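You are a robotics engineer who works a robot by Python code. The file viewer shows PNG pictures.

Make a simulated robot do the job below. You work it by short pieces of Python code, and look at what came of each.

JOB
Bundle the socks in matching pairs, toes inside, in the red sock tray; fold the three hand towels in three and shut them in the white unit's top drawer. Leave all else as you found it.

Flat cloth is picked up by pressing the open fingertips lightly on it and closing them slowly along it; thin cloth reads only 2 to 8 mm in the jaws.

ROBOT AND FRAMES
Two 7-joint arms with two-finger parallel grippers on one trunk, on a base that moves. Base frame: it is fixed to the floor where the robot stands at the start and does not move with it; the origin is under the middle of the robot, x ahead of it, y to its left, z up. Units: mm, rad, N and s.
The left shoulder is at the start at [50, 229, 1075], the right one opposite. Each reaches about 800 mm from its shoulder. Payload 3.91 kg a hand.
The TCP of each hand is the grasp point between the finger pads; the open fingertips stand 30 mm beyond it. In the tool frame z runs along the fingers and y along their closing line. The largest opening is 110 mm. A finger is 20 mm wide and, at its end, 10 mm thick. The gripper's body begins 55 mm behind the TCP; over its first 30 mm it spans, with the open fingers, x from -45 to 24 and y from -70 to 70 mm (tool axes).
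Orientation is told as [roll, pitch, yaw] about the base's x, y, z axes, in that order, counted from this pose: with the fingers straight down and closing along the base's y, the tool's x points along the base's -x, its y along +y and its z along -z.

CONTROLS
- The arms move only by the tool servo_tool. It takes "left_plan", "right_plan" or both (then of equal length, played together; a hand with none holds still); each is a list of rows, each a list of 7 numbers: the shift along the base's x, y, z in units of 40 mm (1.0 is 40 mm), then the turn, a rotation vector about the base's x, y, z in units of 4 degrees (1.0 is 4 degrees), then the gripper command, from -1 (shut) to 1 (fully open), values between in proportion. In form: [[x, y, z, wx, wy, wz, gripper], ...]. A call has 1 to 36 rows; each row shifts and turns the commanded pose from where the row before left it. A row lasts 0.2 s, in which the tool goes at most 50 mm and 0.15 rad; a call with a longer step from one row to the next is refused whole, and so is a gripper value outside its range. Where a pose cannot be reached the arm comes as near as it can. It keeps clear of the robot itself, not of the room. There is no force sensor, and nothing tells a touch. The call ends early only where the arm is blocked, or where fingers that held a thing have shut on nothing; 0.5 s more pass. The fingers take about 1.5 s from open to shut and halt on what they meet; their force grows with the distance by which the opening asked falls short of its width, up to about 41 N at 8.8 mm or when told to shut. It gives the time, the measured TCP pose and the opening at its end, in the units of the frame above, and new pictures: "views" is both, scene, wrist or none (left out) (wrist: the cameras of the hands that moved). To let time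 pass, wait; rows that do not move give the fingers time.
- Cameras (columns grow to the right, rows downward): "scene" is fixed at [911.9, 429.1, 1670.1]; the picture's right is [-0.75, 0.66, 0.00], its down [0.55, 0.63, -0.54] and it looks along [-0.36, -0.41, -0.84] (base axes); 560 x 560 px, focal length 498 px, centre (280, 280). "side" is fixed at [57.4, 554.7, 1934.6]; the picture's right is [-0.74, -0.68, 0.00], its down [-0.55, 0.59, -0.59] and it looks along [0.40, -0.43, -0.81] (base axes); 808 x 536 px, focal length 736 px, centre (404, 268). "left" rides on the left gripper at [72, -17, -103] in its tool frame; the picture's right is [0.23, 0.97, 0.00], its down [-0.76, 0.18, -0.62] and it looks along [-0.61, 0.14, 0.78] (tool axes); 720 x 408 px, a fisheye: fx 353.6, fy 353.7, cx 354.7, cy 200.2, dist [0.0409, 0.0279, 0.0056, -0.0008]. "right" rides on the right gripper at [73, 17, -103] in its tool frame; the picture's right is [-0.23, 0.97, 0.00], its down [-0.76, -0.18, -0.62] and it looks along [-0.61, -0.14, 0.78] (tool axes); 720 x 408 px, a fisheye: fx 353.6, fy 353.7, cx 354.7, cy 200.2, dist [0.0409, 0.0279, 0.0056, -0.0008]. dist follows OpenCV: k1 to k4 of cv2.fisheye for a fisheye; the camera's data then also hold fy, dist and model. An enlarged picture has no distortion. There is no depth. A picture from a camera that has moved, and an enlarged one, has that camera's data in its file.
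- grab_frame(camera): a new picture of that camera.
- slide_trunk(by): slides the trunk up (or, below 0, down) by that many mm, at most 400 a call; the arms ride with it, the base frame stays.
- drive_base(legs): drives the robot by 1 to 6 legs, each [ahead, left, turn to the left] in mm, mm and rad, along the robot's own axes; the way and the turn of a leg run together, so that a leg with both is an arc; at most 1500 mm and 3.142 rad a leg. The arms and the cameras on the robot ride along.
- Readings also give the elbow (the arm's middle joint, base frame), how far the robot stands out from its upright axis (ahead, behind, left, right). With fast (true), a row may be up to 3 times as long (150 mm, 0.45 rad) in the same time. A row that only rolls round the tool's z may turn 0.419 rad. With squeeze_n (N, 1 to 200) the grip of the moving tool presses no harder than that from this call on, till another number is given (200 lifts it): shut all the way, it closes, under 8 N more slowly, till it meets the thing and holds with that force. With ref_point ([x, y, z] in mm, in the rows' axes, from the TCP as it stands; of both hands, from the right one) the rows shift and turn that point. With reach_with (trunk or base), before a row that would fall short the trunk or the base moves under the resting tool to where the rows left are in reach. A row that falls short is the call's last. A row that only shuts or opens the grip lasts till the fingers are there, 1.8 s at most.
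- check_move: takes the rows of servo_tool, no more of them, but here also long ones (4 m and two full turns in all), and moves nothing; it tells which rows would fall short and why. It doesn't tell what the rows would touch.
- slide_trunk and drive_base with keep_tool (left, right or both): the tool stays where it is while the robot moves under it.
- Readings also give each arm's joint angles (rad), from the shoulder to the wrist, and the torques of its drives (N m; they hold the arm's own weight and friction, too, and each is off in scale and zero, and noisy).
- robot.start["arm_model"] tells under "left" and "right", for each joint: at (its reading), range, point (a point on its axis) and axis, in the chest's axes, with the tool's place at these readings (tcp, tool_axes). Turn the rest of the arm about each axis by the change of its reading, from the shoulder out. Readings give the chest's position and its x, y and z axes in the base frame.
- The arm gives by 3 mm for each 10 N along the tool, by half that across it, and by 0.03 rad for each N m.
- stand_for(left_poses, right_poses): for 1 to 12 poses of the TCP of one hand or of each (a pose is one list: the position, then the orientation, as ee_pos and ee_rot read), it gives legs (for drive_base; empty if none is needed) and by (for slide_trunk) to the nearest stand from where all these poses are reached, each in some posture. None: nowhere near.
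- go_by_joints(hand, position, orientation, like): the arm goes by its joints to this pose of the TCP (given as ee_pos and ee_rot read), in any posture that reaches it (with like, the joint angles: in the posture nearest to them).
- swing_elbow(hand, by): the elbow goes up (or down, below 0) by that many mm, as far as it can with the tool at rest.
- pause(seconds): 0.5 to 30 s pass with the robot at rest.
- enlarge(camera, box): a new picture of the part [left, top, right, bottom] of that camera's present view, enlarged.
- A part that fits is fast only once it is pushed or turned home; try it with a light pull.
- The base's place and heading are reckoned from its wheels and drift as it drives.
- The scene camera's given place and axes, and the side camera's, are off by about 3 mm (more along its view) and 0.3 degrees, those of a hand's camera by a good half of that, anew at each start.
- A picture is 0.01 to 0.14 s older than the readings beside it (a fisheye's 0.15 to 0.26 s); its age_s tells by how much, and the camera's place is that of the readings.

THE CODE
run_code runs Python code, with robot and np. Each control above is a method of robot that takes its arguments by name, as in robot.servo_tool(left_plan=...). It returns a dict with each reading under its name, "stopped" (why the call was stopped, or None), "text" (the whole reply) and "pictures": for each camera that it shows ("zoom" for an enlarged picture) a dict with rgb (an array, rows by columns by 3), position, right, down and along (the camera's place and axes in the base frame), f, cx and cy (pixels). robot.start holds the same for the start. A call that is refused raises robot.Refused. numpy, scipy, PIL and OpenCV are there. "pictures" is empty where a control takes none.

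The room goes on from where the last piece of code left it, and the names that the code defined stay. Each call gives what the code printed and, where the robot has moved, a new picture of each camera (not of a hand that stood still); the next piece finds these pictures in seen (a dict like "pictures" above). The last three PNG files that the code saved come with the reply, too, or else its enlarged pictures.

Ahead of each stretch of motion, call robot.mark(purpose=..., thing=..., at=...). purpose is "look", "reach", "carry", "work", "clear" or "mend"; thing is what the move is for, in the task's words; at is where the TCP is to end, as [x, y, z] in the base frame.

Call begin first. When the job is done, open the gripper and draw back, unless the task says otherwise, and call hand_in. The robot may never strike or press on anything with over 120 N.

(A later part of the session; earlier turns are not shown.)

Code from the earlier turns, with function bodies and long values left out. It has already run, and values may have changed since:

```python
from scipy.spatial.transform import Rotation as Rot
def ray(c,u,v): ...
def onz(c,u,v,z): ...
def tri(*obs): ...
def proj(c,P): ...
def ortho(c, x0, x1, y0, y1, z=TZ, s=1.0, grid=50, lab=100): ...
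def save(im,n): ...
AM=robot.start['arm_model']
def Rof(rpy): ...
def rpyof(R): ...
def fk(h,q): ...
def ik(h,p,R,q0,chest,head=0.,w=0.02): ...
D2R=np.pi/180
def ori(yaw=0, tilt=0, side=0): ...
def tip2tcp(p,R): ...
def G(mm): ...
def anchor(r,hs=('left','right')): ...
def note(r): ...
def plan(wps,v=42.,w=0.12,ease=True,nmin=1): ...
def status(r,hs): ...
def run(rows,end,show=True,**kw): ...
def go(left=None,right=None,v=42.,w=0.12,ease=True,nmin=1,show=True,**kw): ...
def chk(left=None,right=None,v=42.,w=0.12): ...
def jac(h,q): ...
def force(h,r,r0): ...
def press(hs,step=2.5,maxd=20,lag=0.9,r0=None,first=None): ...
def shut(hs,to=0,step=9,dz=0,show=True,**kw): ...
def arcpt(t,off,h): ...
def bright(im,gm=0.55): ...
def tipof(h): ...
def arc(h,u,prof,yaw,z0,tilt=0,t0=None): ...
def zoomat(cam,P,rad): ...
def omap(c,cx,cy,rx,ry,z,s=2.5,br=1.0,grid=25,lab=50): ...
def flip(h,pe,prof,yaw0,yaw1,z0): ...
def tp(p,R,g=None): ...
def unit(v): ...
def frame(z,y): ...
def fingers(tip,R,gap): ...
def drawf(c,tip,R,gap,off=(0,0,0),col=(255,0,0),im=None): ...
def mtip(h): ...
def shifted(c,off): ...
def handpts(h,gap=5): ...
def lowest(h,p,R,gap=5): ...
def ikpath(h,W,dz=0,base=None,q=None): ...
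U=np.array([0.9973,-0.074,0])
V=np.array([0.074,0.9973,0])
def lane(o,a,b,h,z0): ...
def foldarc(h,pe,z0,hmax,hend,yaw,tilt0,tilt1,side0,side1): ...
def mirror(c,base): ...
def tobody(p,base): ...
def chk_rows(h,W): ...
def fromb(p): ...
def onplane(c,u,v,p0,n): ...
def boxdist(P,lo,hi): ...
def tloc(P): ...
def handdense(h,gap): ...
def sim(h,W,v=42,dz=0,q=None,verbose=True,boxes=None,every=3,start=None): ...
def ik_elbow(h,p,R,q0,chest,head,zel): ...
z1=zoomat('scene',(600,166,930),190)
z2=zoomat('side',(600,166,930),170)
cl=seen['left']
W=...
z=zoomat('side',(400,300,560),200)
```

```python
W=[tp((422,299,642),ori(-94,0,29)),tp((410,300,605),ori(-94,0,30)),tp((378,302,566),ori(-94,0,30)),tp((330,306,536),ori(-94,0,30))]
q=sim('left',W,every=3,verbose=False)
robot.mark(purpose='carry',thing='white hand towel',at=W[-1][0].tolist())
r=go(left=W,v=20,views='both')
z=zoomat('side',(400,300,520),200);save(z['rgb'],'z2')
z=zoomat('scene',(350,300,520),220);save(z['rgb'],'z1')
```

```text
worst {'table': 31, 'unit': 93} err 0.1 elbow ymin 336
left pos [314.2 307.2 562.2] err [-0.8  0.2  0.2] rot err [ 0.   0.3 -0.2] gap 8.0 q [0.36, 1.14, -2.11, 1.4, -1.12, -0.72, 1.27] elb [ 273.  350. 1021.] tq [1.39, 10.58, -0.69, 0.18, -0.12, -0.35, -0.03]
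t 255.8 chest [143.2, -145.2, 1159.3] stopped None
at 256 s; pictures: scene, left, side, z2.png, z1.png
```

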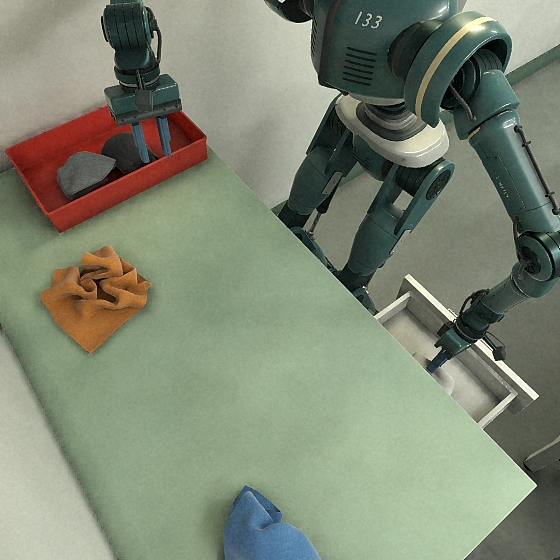

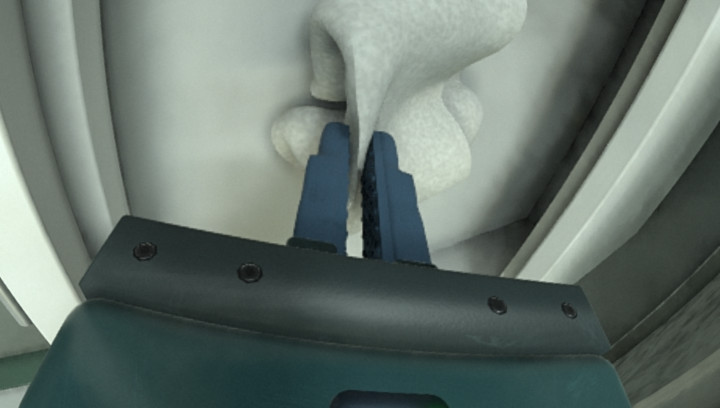

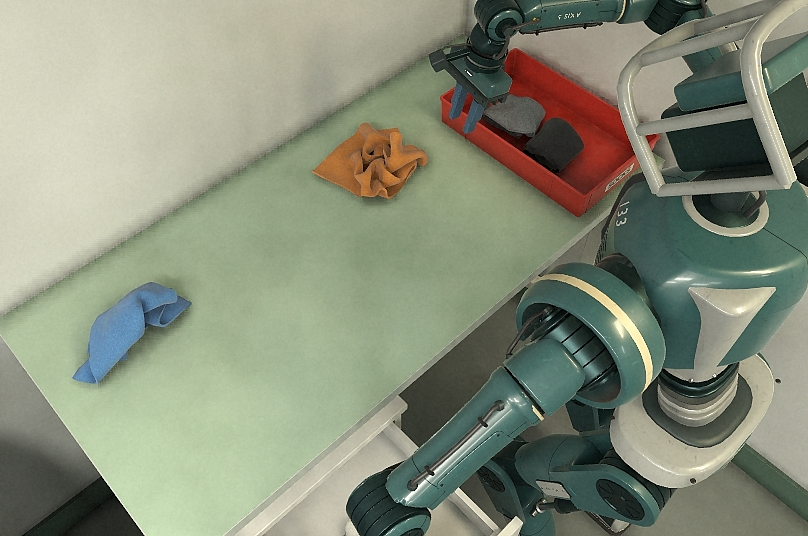

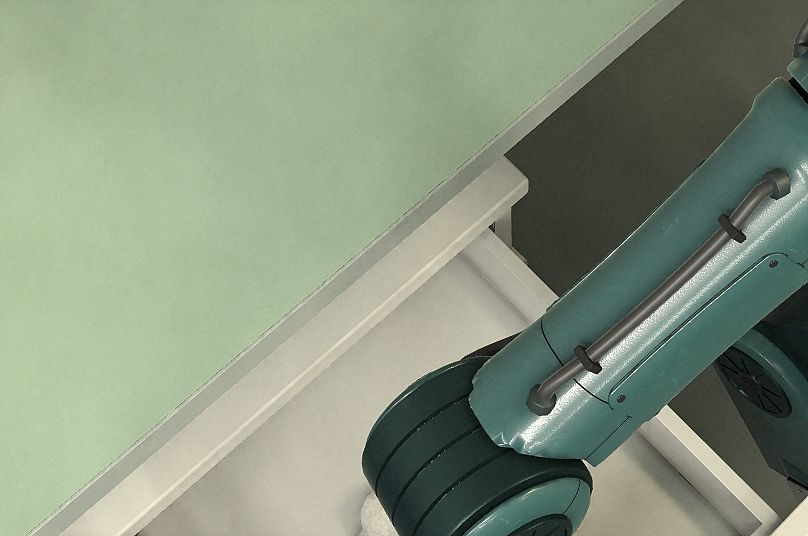

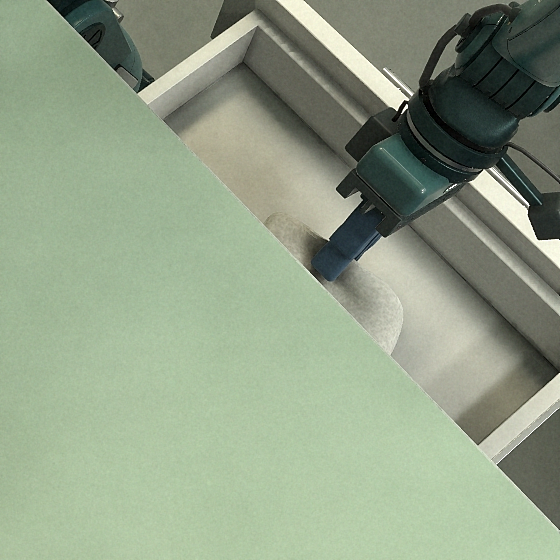

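```python
def ori2(yaw,lx,ly=0):
    return Rot.from_rotvec(-V*lx*D2R+U*ly*D2R).as_matrix()@ori(yaw)
print(np.round(ori2(-94.2,30)-ori(-94.2,0,30),3))
print(AM['left']['range'])
W=[tp((338,305,590),ori2(-94,25)),tp((350,302,665),ori2(-102,18)),tp((352,300,697),ori2(-150,15)),tp((356,300,702),ori2(-215,15)),tp((385,299,690),ori2(-274,20))]
q=sim('left',W,every=2)
c=chk(left=W)
W2=[tp((420,299,650),ori2(-274,25)),tp((395,301,615),ori2(-274,26)),tp((345,304,575),ori2(-274,26)),tp((290,308,530),ori2(-274,20))]
q=sim('left',W2,every=2,q=q,start=[W[-1][0],W[-1][1],-1])
```

```text
[[ 0. -0. -0.]
 [-0.  0. -0.]
 [-0.  0.  0.]]
[[-1.15192, 2.96706], [-0.40143, 2.56563], [-2.56563, 2.56563], [0.03491, 2.51327], [-2.86234, 2.86234], [-2.00713, 2.00713], [-3.00197, 3.00197]]
2 [337.7 305.  588.2] [0.5, 1.35, -2.11, 1.67, -0.98, -0.57, 1.04] 0.0 [ 265.2  374.8 1080.6] {'table': 128, 'unit': 165}
4 [350.  302.  665.1] [0.56, 1.64, -1.92, 1.97, -0.34, -0.34, 0.16] 0.2 [ 227.6  389.4 1158.3] {'table': 76, 'unit': 171}
6 [351.2 300.9 680.5] [0.49, 1.69, -1.82, 2.01, -0.2, -0.33, -0.2] 0.1 [ 222.4  389.4 1172.6] {'table': 72, 'unit': 176}
8 [351.6 300.2 690.1] [0.4, 1.72, -1.72, 2.04, -0.11, -0.32, -0.51] 0.0 [ 222.1  388.8 1182.2] {'table': 73, 'unit': 180}
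10 [351.8 300.  695.3] [0.31, 1.73, -1.63, 2.06, -0.04, -0.33, -0.79] 0.0 [ 224.5  388.2 1188. ] {'table': 77, 'unit': 183}
12 [352.3 300.  697.7] [0.24, 1.74, -1.55, 2.07, -0.01, -0.33, -1.04] 0.0 [ 227.7  387.8 1190.9] {'table': 75, 'unit': 184}
14 [353.  300.  699.3] [0.18, 1.74, -1.49, 2.07, -0.02, -0.33, -1.25] 0.0 [ 230.4  387.4 1193.1] {'table': 70, 'unit': 185}
16 [353.6 300.  700.5] [0.12, 1.75, -1.44, 2.08, -0.04, -0.33, -1.45] 0.0 [ 233.3  387.  1195. ] {'table': 68, 'unit': 187}
18 [354.3 300.  701.4] [0.06, 1.75, -1.38, 2.08, -0.06, -0.33, -1.65] 0.0 [ 236.4  386.6 1196.6] {'table': 65, 'unit': 186}
20 [355.2 300.  701.9] [-0.0, 1.76, -1.33, 2.08, -0.08, -0.33, -1.85] 0.0 [ 239.9  386.1 1197.7] {'table': 64, 'unit': 185}
22 [357.1 300.1 701.9] [-0.06, 1.76, -1.28, 2.08, -0.12, -0.34, -2.03] 0.0 [ 242.8  385.8 1197.7] {'table': 66, 'unit': 183}
24 [361.5 300.1 700.6] [-0.09, 1.75, -1.25, 2.07, -0.18, -0.35, -2.2] 0.0 [ 244.7  385.9 1195.3] {'table': 66, 'unit': 179}
26 [367.9 299.9 698.1] [-0.13, 1.74, -1.2, 2.06, -0.23, -0.36, -2.38] 0.0 [ 246.4  386.2 1191.2] {'table': 57, 'unit': 173}
28 [375.7 299.6 694.6] [-0.17, 1.72, -1.16, 2.04, -0.26, -0.36, -2.58] 0.0 [ 247.8  386.5 1185.9] {'table': 51, 'unit': 165}
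30 [383.2 299.1 690.9] [-0.21, 1.7, -1.11, 2.02, -0.29, -0.35, -2.76] 0.0 [ 248.5  386.8 1180.6] {'table': 48, 'unit': 158}
31 [385. 299. 690.] [-0.21, 1.7, -1.1, 2.01, -0.29, -0.35, -2.8] 0.0 [ 248.6  386.9 1179.3] {'table': 47, 'unit': 157}
worst {'table': 47, 'unit': 157} err 0.2 elbow ymin 361
31 rows: every row is in reach
2 [419.7 299.  647.1] [-0.21, 1.51, -1.04, 1.83, -0.35, -0.33, -2.83] 0.0 [ 237.4  386.5 1121.9] {'table': 29, 'unit': 103}
4 [361.9 303.  587.8] [-0.42, 1.33, -0.96, 1.65, -0.85, -0.36, -2.46] 0.1 [ 208.6  377.6 1072.9] {'table': 108, 'unit': 141}
6 [303.3 307.  541. ] [-0.47, 1.2, -0.97, 1.49, -0.99, -0.32, -2.38] 0.0 [ 185.5  364.7 1039.5] {'table': 170, 'unit': 184}
7 [290. 308. 530.] [-0.47, 1.17, -0.97, 1.45, -1.01, -0.3, -2.38] 0.0 [ 181.   360.8 1031.7] {'table': 183, 'unit': 191}
worst {'table': 29, 'unit': 103} err 0.1 elbow ymin 361
at 256 s; pictures: scene, side
```

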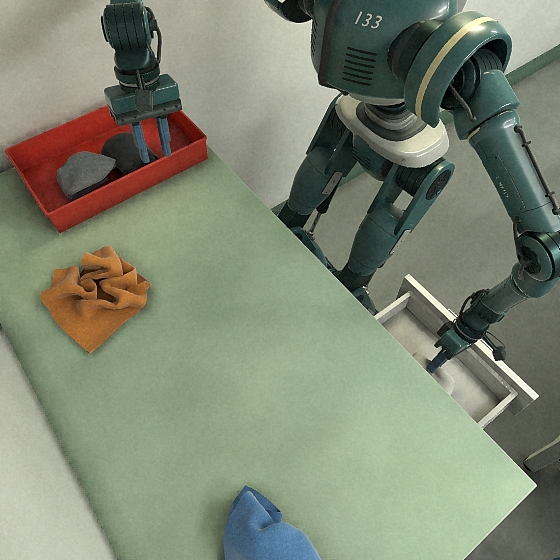

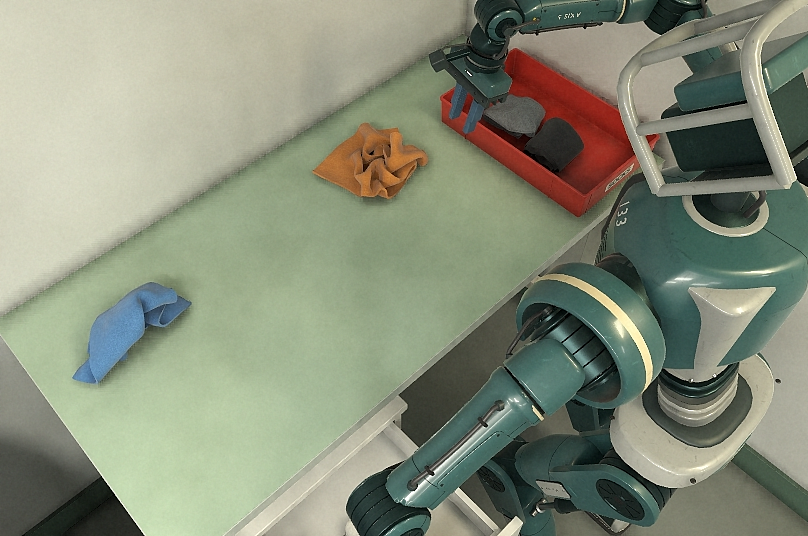

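```python
W=[tp((338,305,590),ori2(-94,24)),tp((350,302,680),ori2(-100,14))]
robot.mark(purpose='mend',thing='white hand towel',at=W[-1][0].tolist())
r=go(left=W,v=30,views='both')
z=zoomat('scene',(350,300,600),200);save(z['rgb'],'z1')
```

```text
left pos [341.9 302.2 709.8] err [-0.9 -0.3  0.7] rot err [ 0.1  0.  -0.1] gap 8.0 q [0.61, 1.7, -1.9, 2.02, 0.12, -0.34, -0.26] elb [ 218.  390. 1172.] tq [1.11, 10.43, 1.79, 0.78, -0.19, -0.02, -0.08]
t 257.9 chest [143.2, -145.2, 1159.3] stopped None
at 258 s; pictures: scene, left, side, z1.png
```

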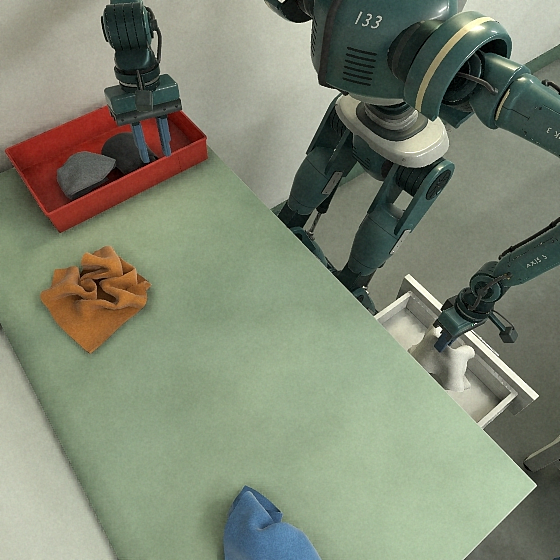

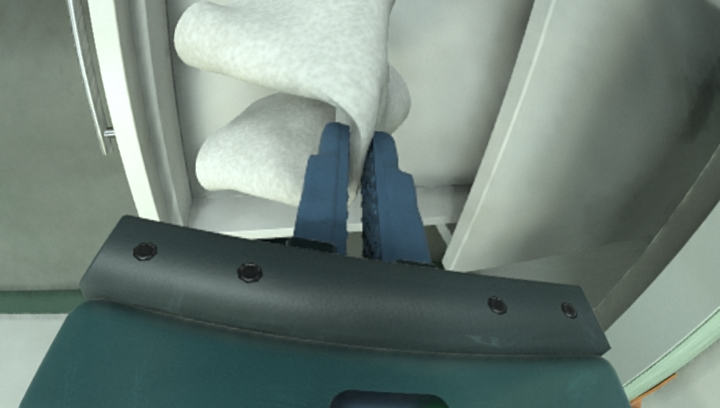

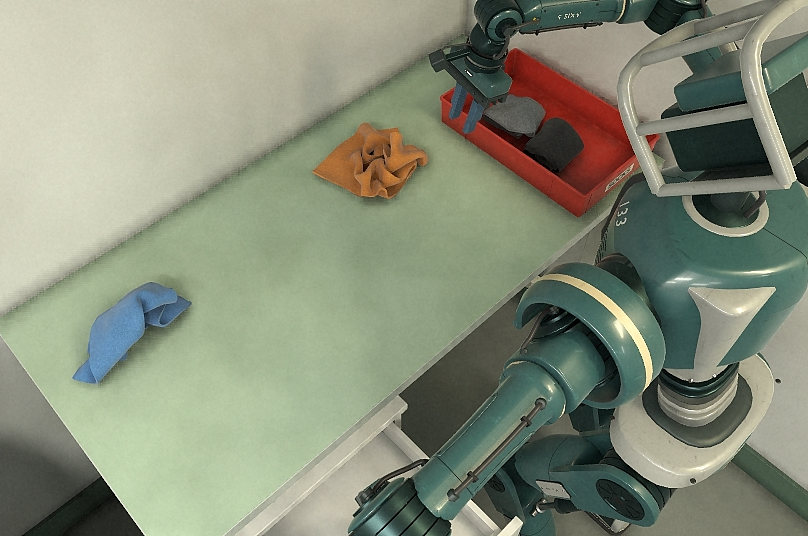

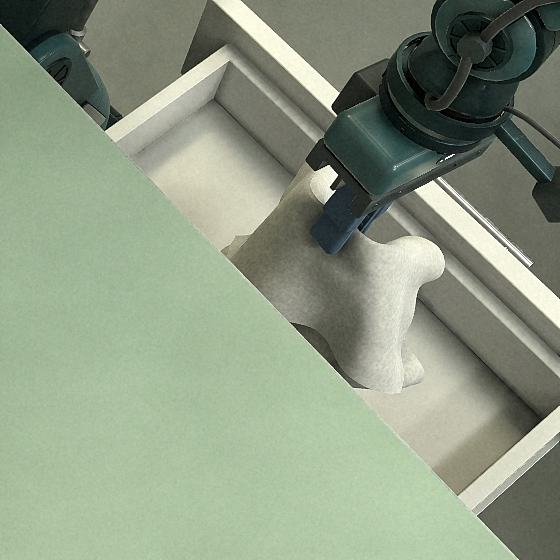

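```python
W=[tp((352,300,697),ori2(-150,14)),tp((356,300,702),ori2(-215,14)),tp((378,299,690),ori2(-274,16))]
q=sim('left',W,verbose=False)
robot.mark(purpose='mend',thing='white hand towel',at=W[-1][0].tolist())
r=go(left=W,v=30,w=0.143,views='both')
z=zoomat('scene',(370,300,600),200);save(z['rgb'],'z1')
z=zoomat('side',(400,300,560),200);save(z['rgb'],'z2')
```

```text
worst {'table': 47, 'unit': 161} err 0.1 elbow ymin 385
left pos [368.9 300.  719. ] err [-0.9  0.4  0.2] rot err [-0.1 -0.3  0.1] gap 7.8 q [-0.22, 1.71, -1.07, 2.02, -0.04, -0.33, -3.03] elb [ 249.  387. 1183.] tq [2.26, 11.68, 1.87, 0.45, -0.09, -0.04, 0.0]
t 263.2 chest [143.2, -145.2, 1159.0] stopped None
at 264 s; pictures: scene, left, side, z1.png, z2.png
```

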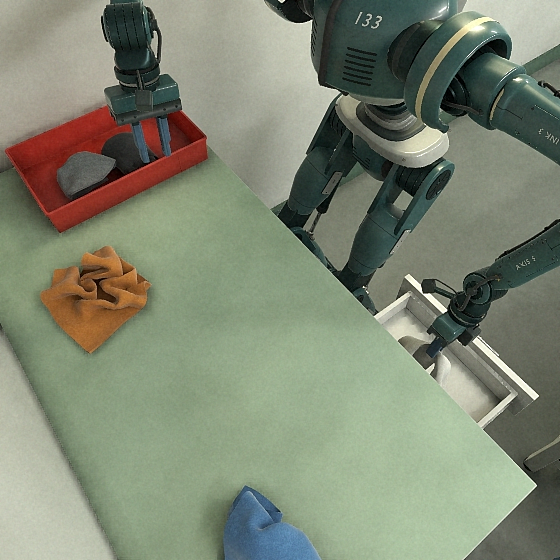

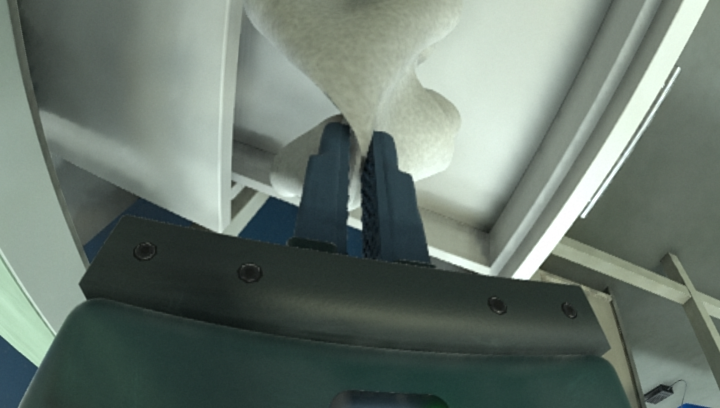

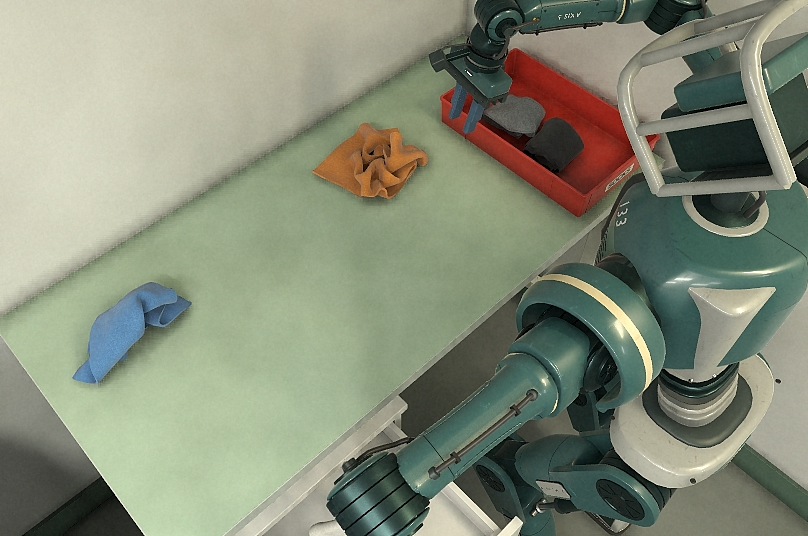

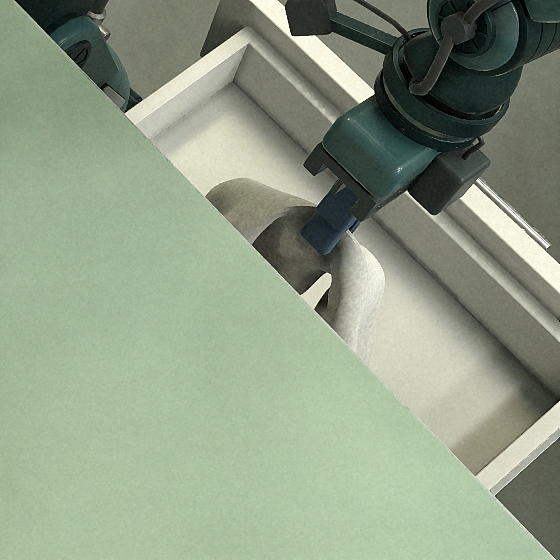

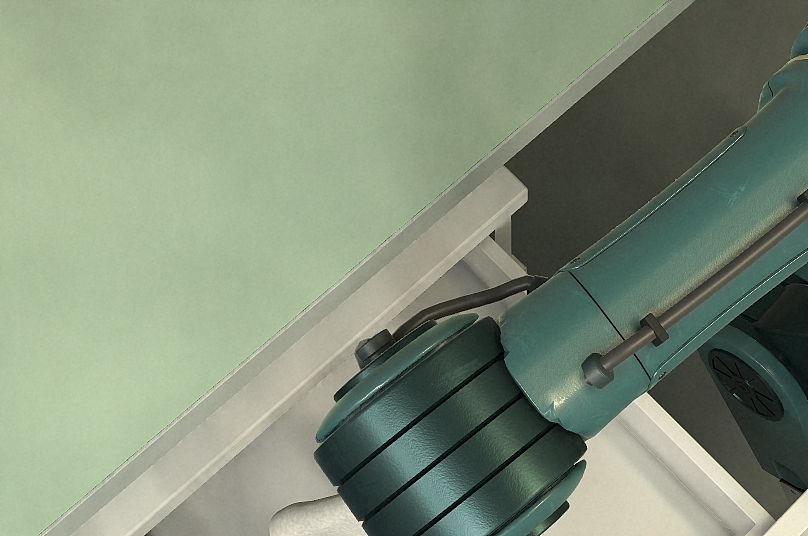

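```python
W=[tp((418,298,655),ori2(-272,24)),tp((405,299,625),ori2(-273,24)),tp((365,302,590),ori2(-274,22)),tp((320,305,555),ori2(-274,17)),tp((282,308,531),ori2(-274,10))]
q=sim('left',W,verbose=True,every=2)
c=chk(left=W)
if 'every row' in c['text']:
    robot.mark(purpose='mend',thing='white hand towel',at=W[-1][0].tolist())
    r=go(left=W,v=22,views='both')
    z=zoomat('scene',(350,300,520),220);save(z['rgb'],'z1')
    z=zoomat('side',(400,300,520),200);save(z['rgb'],'z2')
```

```text
2 [417.3 298.1 649.8] [-0.45, 1.51, -0.77, 1.85, -0.24, -0.33, -2.91] 0.0 [ 233.8  387.  1124. ] {'table': 27, 'unit': 107}
4 [360.1 302.3 586. ] [-0.54, 1.31, -0.76, 1.67, -0.43, -0.28, -2.91] 0.0 [ 199.2  377.2 1072. ] {'table': 100, 'unit': 143}
6 [297.2 306.7 540.1] [-0.35, 1.24, -1.05, 1.53, -0.33, -0.25, -2.97] 0.1 [ 202.5  368.4 1046. ] {'table': 156, 'unit': 172}
7 [282. 308. 531.] [-0.25, 1.24, -1.2, 1.5, -0.29, -0.25, -2.97] 0.1 [ 210.9  366.7 1041.2] {'table': 168, 'unit': 180}
worst {'table': 27, 'unit': 107} err 0.3 elbow ymin 367
7 rows: every row is in reach
left pos [276.6 308.2 560.8] err [-0.2 -0.2  0.3] rot err [ 0.1 -0.2 -0.1] gap 7.6 q [-0.12, 1.25, -1.37, 1.5, -0.41, -0.27, -2.8] elb [ 223.  367. 1042.] tq [1.1, 12.04, 0.11, 0.71, 0.07, -0.03, 0.0]
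t 267.4 chest [143.3, -145.2, 1159.4] stopped None
at 267 s; pictures: scene, left, side, z1.png, z2.png
```

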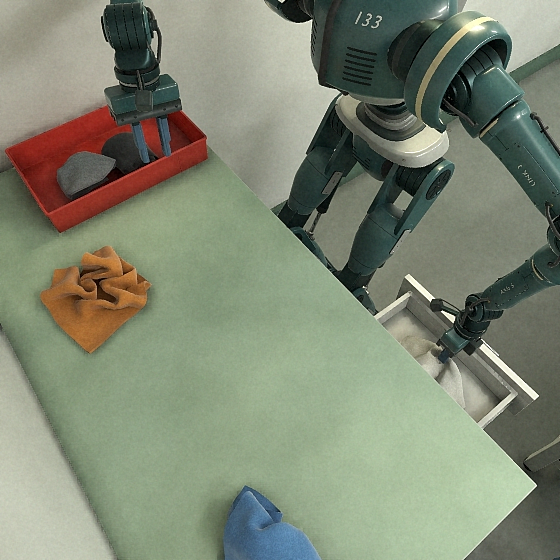

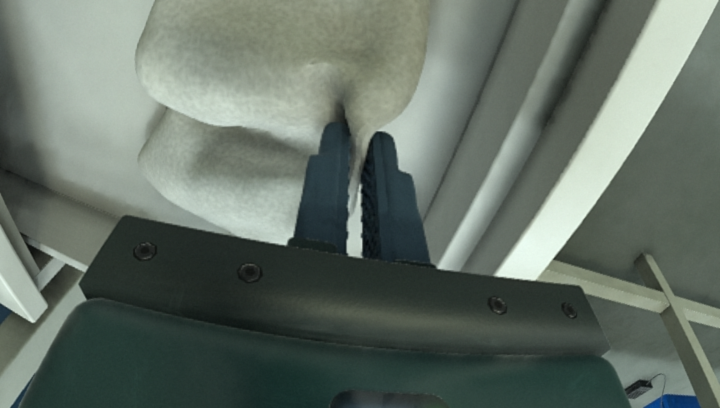

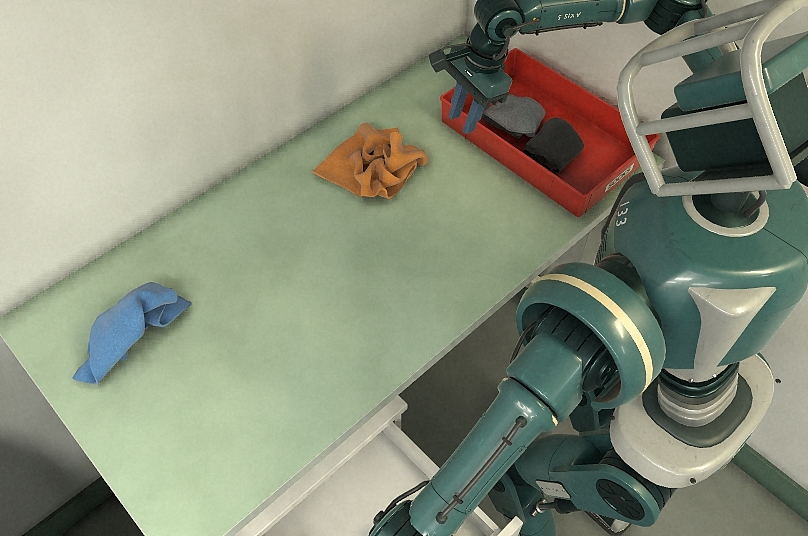

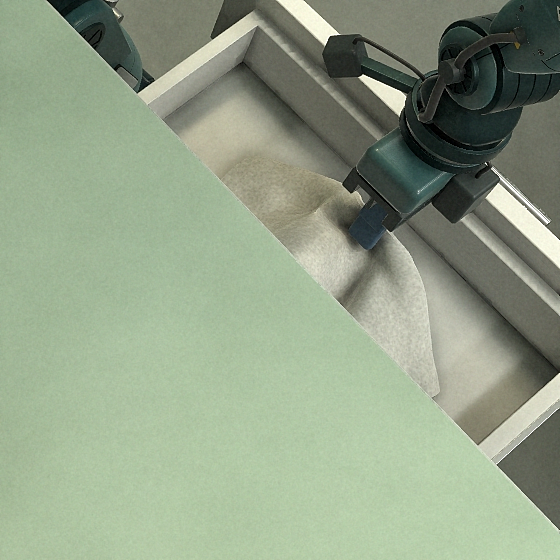

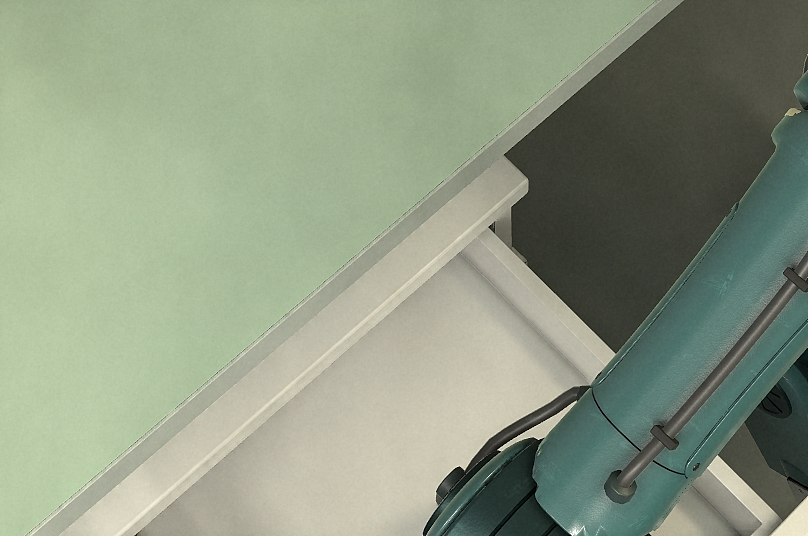

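```python
z1=zoomat('scene',(330,300,520),170);cl=robot.grab_frame(camera='left')['pictures']['left']
a=omap(z1,350,305,170,200,515,s=2.2);b=omap(cl,400,305,220,200,515,s=1.7,br=1.2)
save(a,'o1');save(b,'o2')
zz=robot.enlarge(camera='left',box=[90,0,470,260])['pictures']['zoom'];save(bright(zz['rgb'],1.2),'z3')
```

```text
at 267 s; pictures: o1.png, o2.png, z3.png
```

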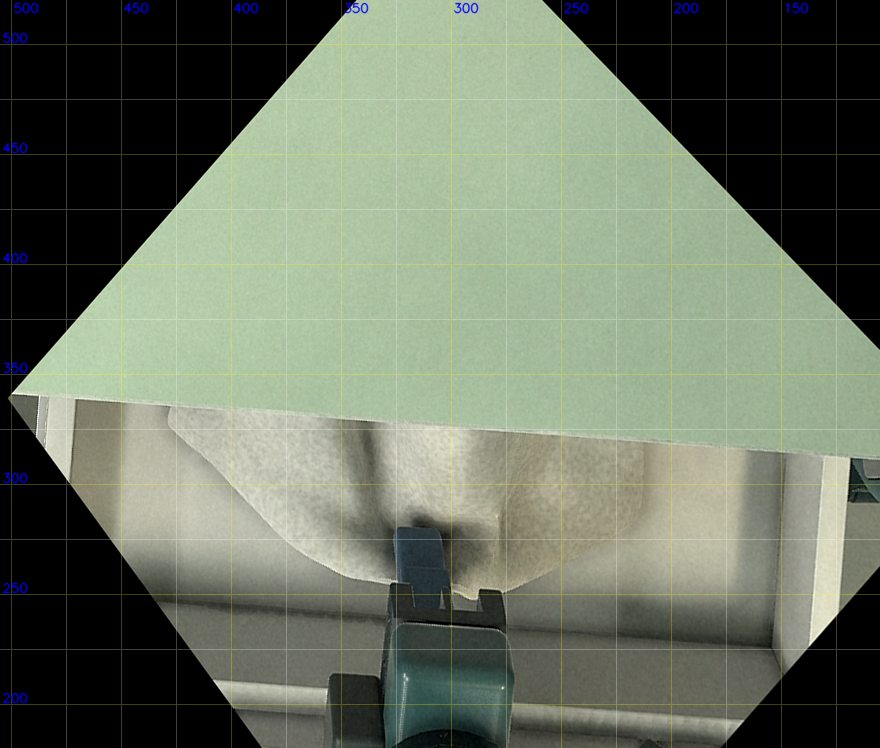

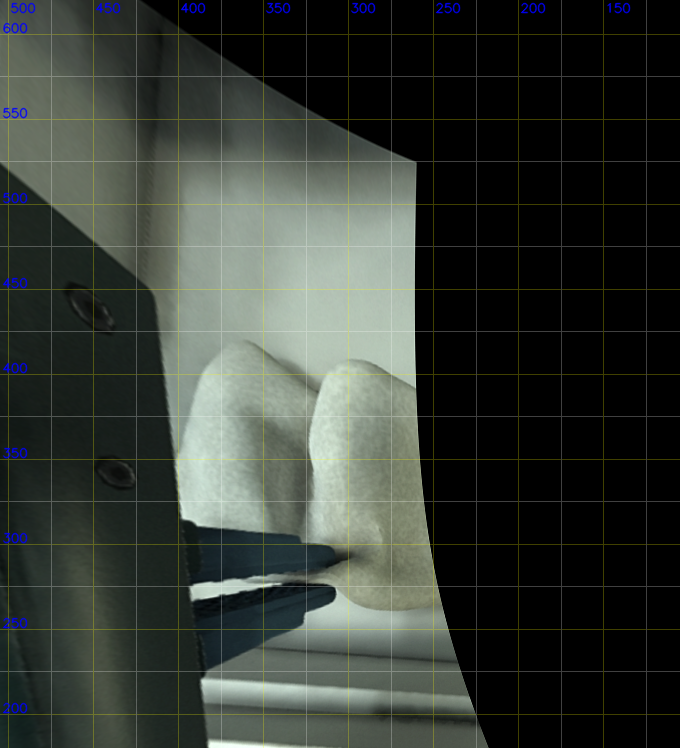

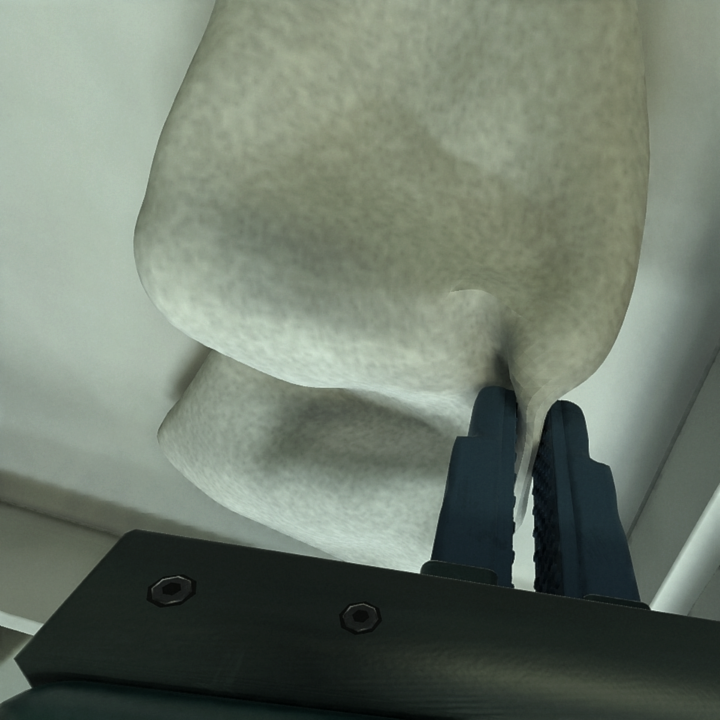

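```python
W=[tp((305,307,522),ori2(-274,12)),tp((385,303,521),ori2(-274,20))]
q=sim('left',W,verbose=False)
robot.mark(purpose='carry',thing='white hand towel',at=W[-1][0].tolist())
r=go(left=W,v=14,views='both')
z=zoomat('side',(420,300,520),200);save(z['rgb'],'z2')
cl=r['pictures']['left'];save(omap(cl,430,305,200,200,515,s=1.7,br=1.2),'o2')
```

```text
worst {'table': 108, 'unit': 97} err 0.0 elbow ymin 353
left pos [373.4 303.7 549.7] err [-1.4 -0.1  0.5] rot err [-0.  -0.1  0.1] gap 7.6 q [0.04, 1.16, -1.37, 1.37, -0.58, -0.23, -2.65] elb [ 241.  354. 1017.] tq [2.21, 11.23, 1.91, 0.2, -0.18, -0.13, 0.04]
t 269.6 chest [143.3, -145.3, 1158.9] stopped None
at 270 s; pictures: scene, left, side, z2.png, o2.png
```

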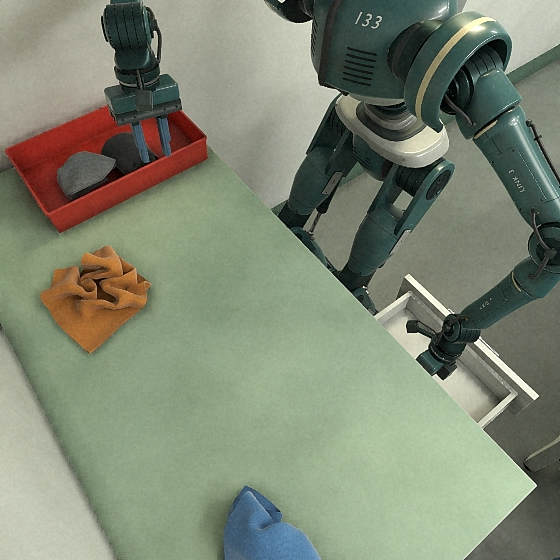

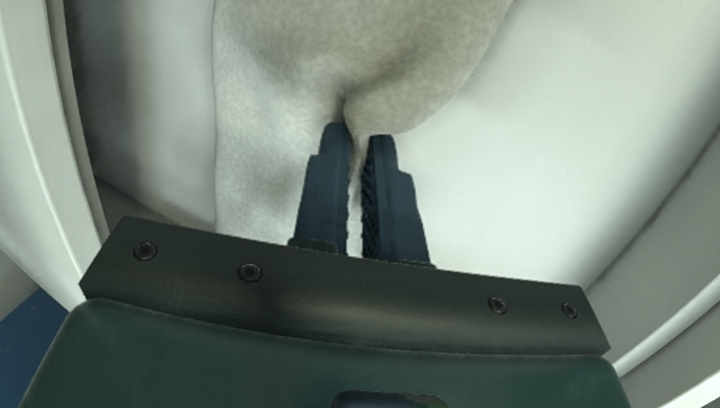

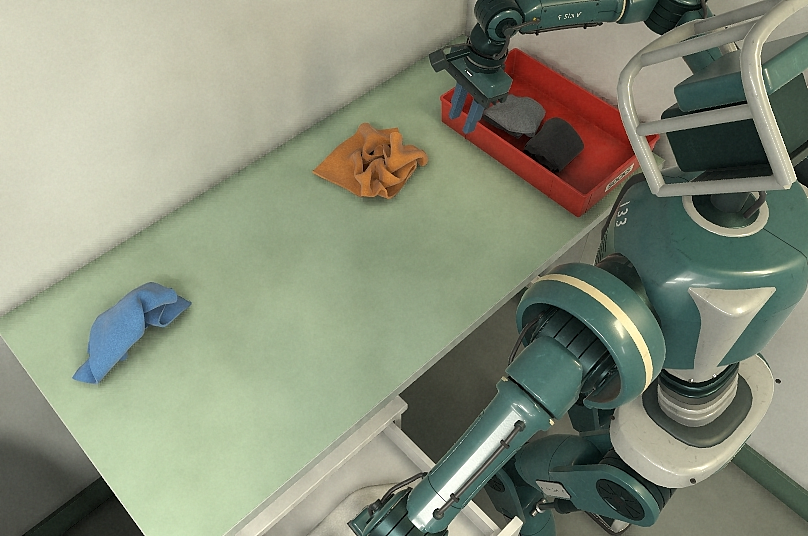

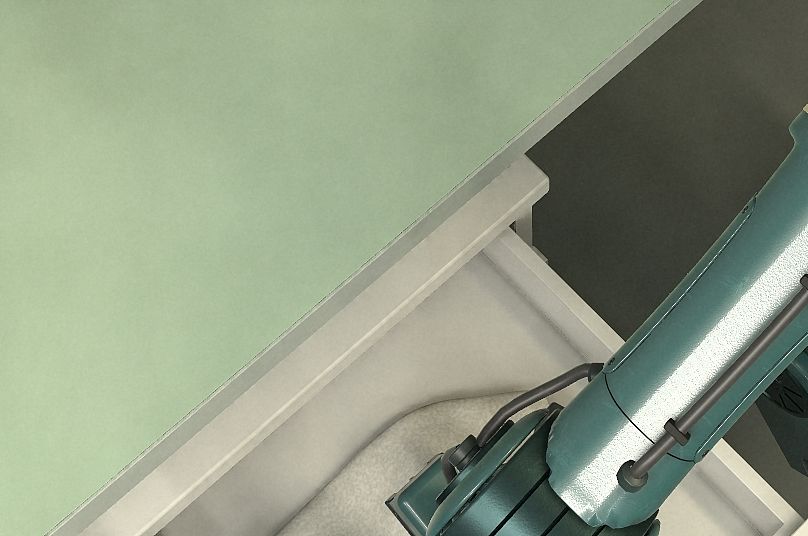

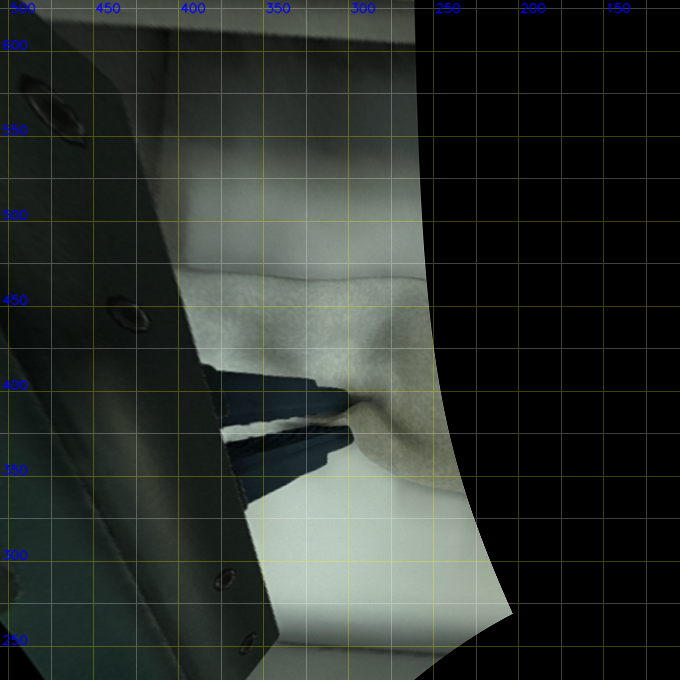

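```python
W=[tp((430,300,520),ori2(-274,26)),tp((474,297,520),ori2(-274,33))]
W2=[tp((446,299,521),ori2(-274,33))]
q=sim('left',W+W2,verbose=False)
robot.mark(purpose='carry',thing='white hand towel',at=W2[-1][0].tolist())
r=go(left=W+W2,v=14,views='both')
z=zoomat('side',(450,300,520),200);save(z['rgb'],'z2')
cl=r['pictures']['left'];save(omap(cl,480,305,200,200,515,s=1.7,br=1.2),'o2')
```

```text
worst {'table': 80, 'unit': 36} err 0.2 elbow ymin 328
left pos [429.3 300.9 546.9] err [-0.4  0.7  0.7] rot err [0.  0.1 0. ] gap 7.6 q [-0.27, 0.97, -0.76, 1.23, -1.14, -0.13, -2.42] elb [194. 329. 975.] tq [2.32, 9.94, 2.41, 0.64, -0.12, -0.21, 0.03]
t 272.2 chest [143.3, -145.2, 1160.1] stopped None
at 272 s; pictures: scene, left, side, z2.png, o2.png
```

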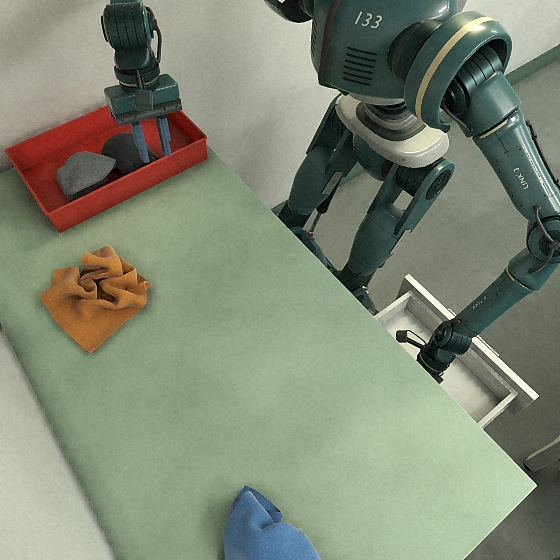

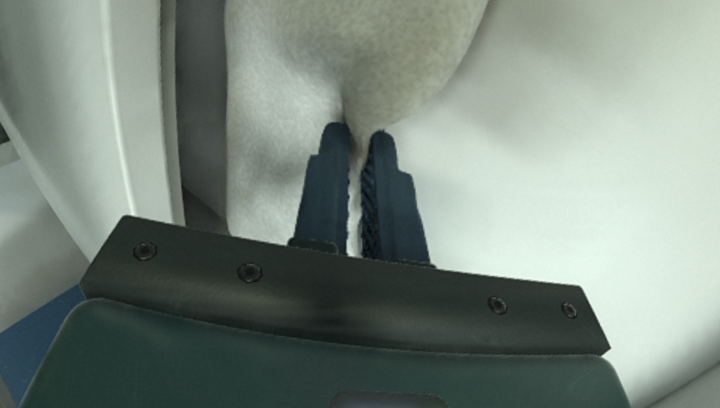

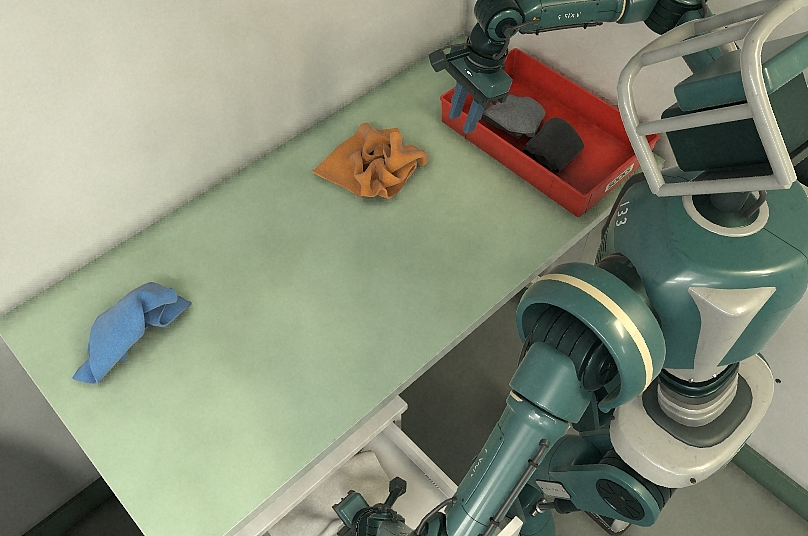

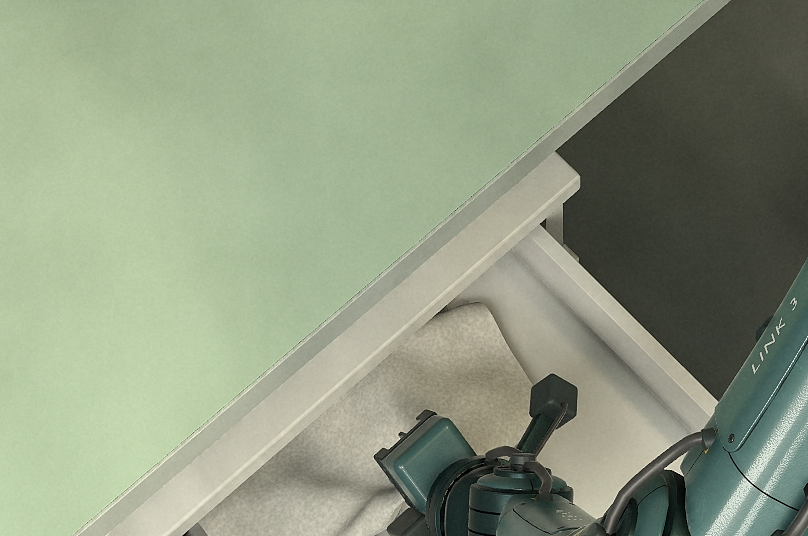

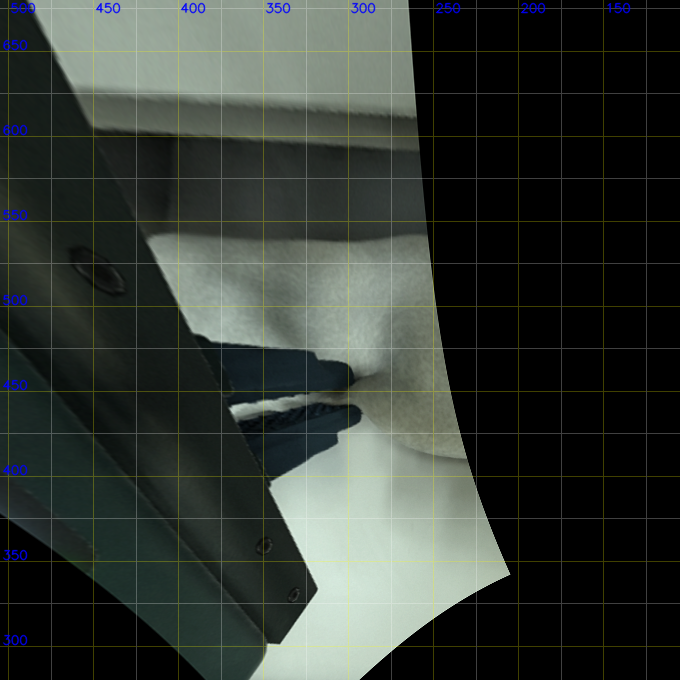

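```python
W=[tp((444,299,523),ori2(-274,33),G(24)),tp((420,301,522),ori2(-274,31),G(26)),tp((385,303,524),ori2(-274,28),G(26))]
W2=[tp((345,303,570),ori2(-262,22),G(30)),tp((335,305,680),ori2(-215,14),G(34))]
q=sim('left',W+W2,verbose=False)
robot.mark(purpose='clear',thing='white hand towel',at=W2[-1][0].tolist())
r=go(left=W+W2,v=[1.2,12,16,36,42],w=0.143,views='both')
z=zoomat('side',(450,300,520),200);save(z['rgb'],'z2')
cl=r['pictures']['left'];save(omap(cl,430,305,200,200,515,s=1.7,br=1.2),'o2')
```

```text
worst {'table': 69, 'unit': 55} err 0.1 elbow ymin 332
left pos [326.5 305.5 709.4] err [-1.3 -0.   0.3] rot err [ 0.  -0.1  0. ] gap 34.4 q [-0.45, 1.73, -1.0, 2.02, -0.38, -0.35, -1.67] elb [ 257.  385. 1183.] tq [2.53, 11.5, 0.54, 0.62, -0.17, -0.1, 0.05]
t 276.0 chest [143.3, -145.2, 1160.1] stopped None
at 276 s; pictures: scene, left, side, z2.png, o2.png
```

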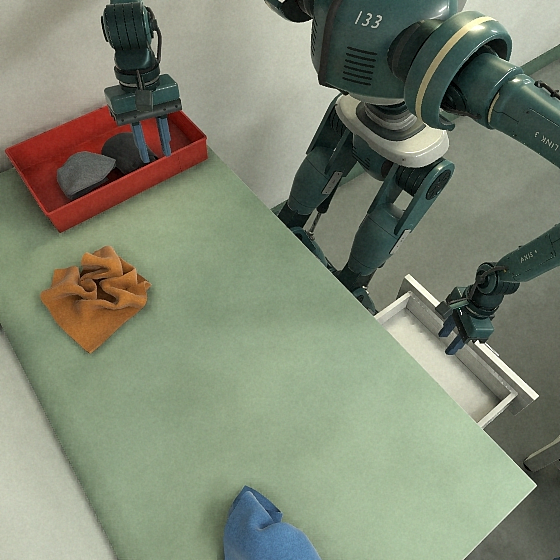

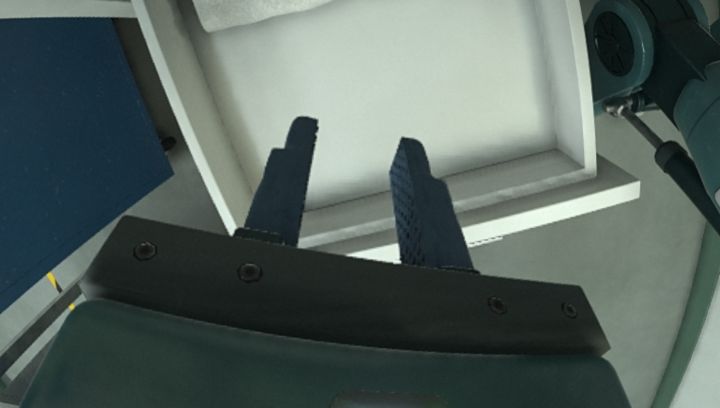

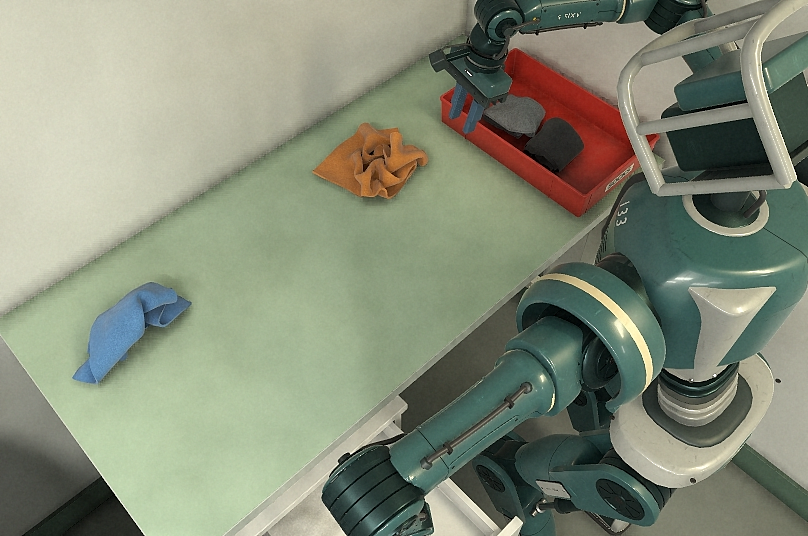

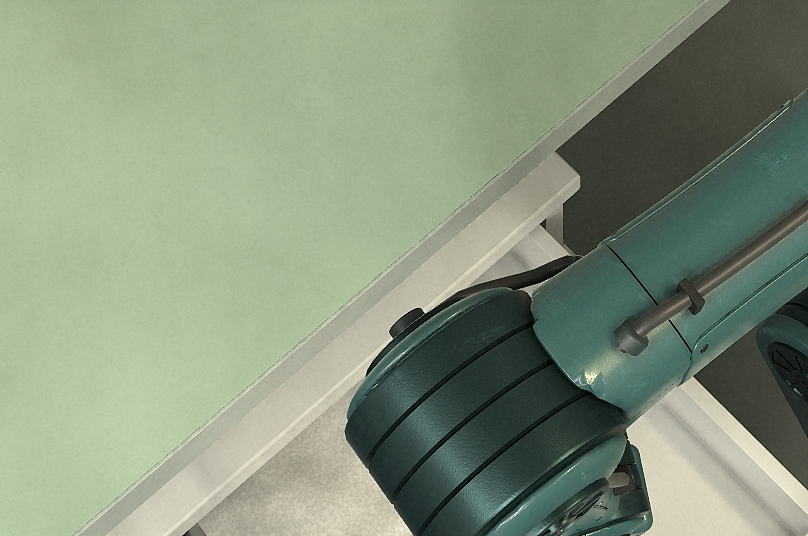

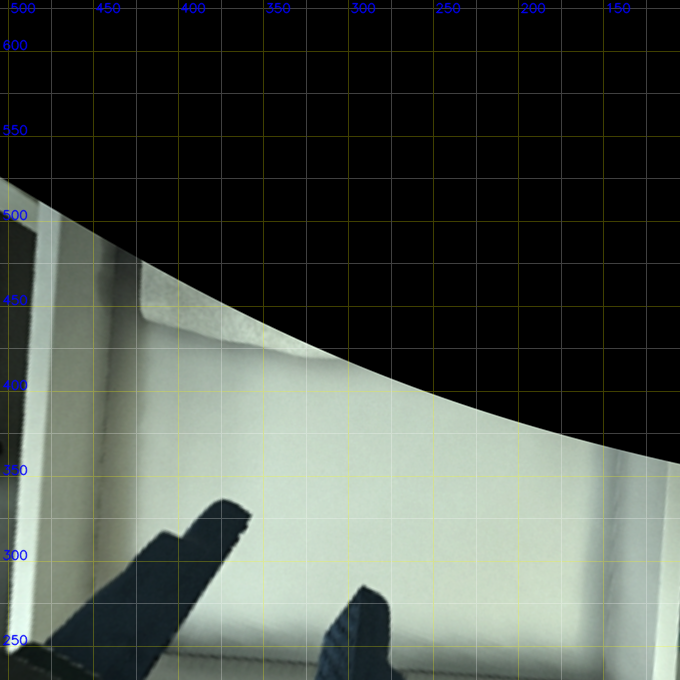

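```python
zs=zoomat('side',(850,-210,810),140);zc=zoomat('scene',(850,-210,810),150)
save(zs['rgb'],'z1');save(zc['rgb'],'z2')
a=omap(zs,850,-215,130,140,804,s=2.6);b=omap(zc,850,-215,130,140,804,s=2.6)
save(np.hstack([a,b]),'o1')
```

```text
at 276 s; pictures: z1.png, z2.png, o1.png
```

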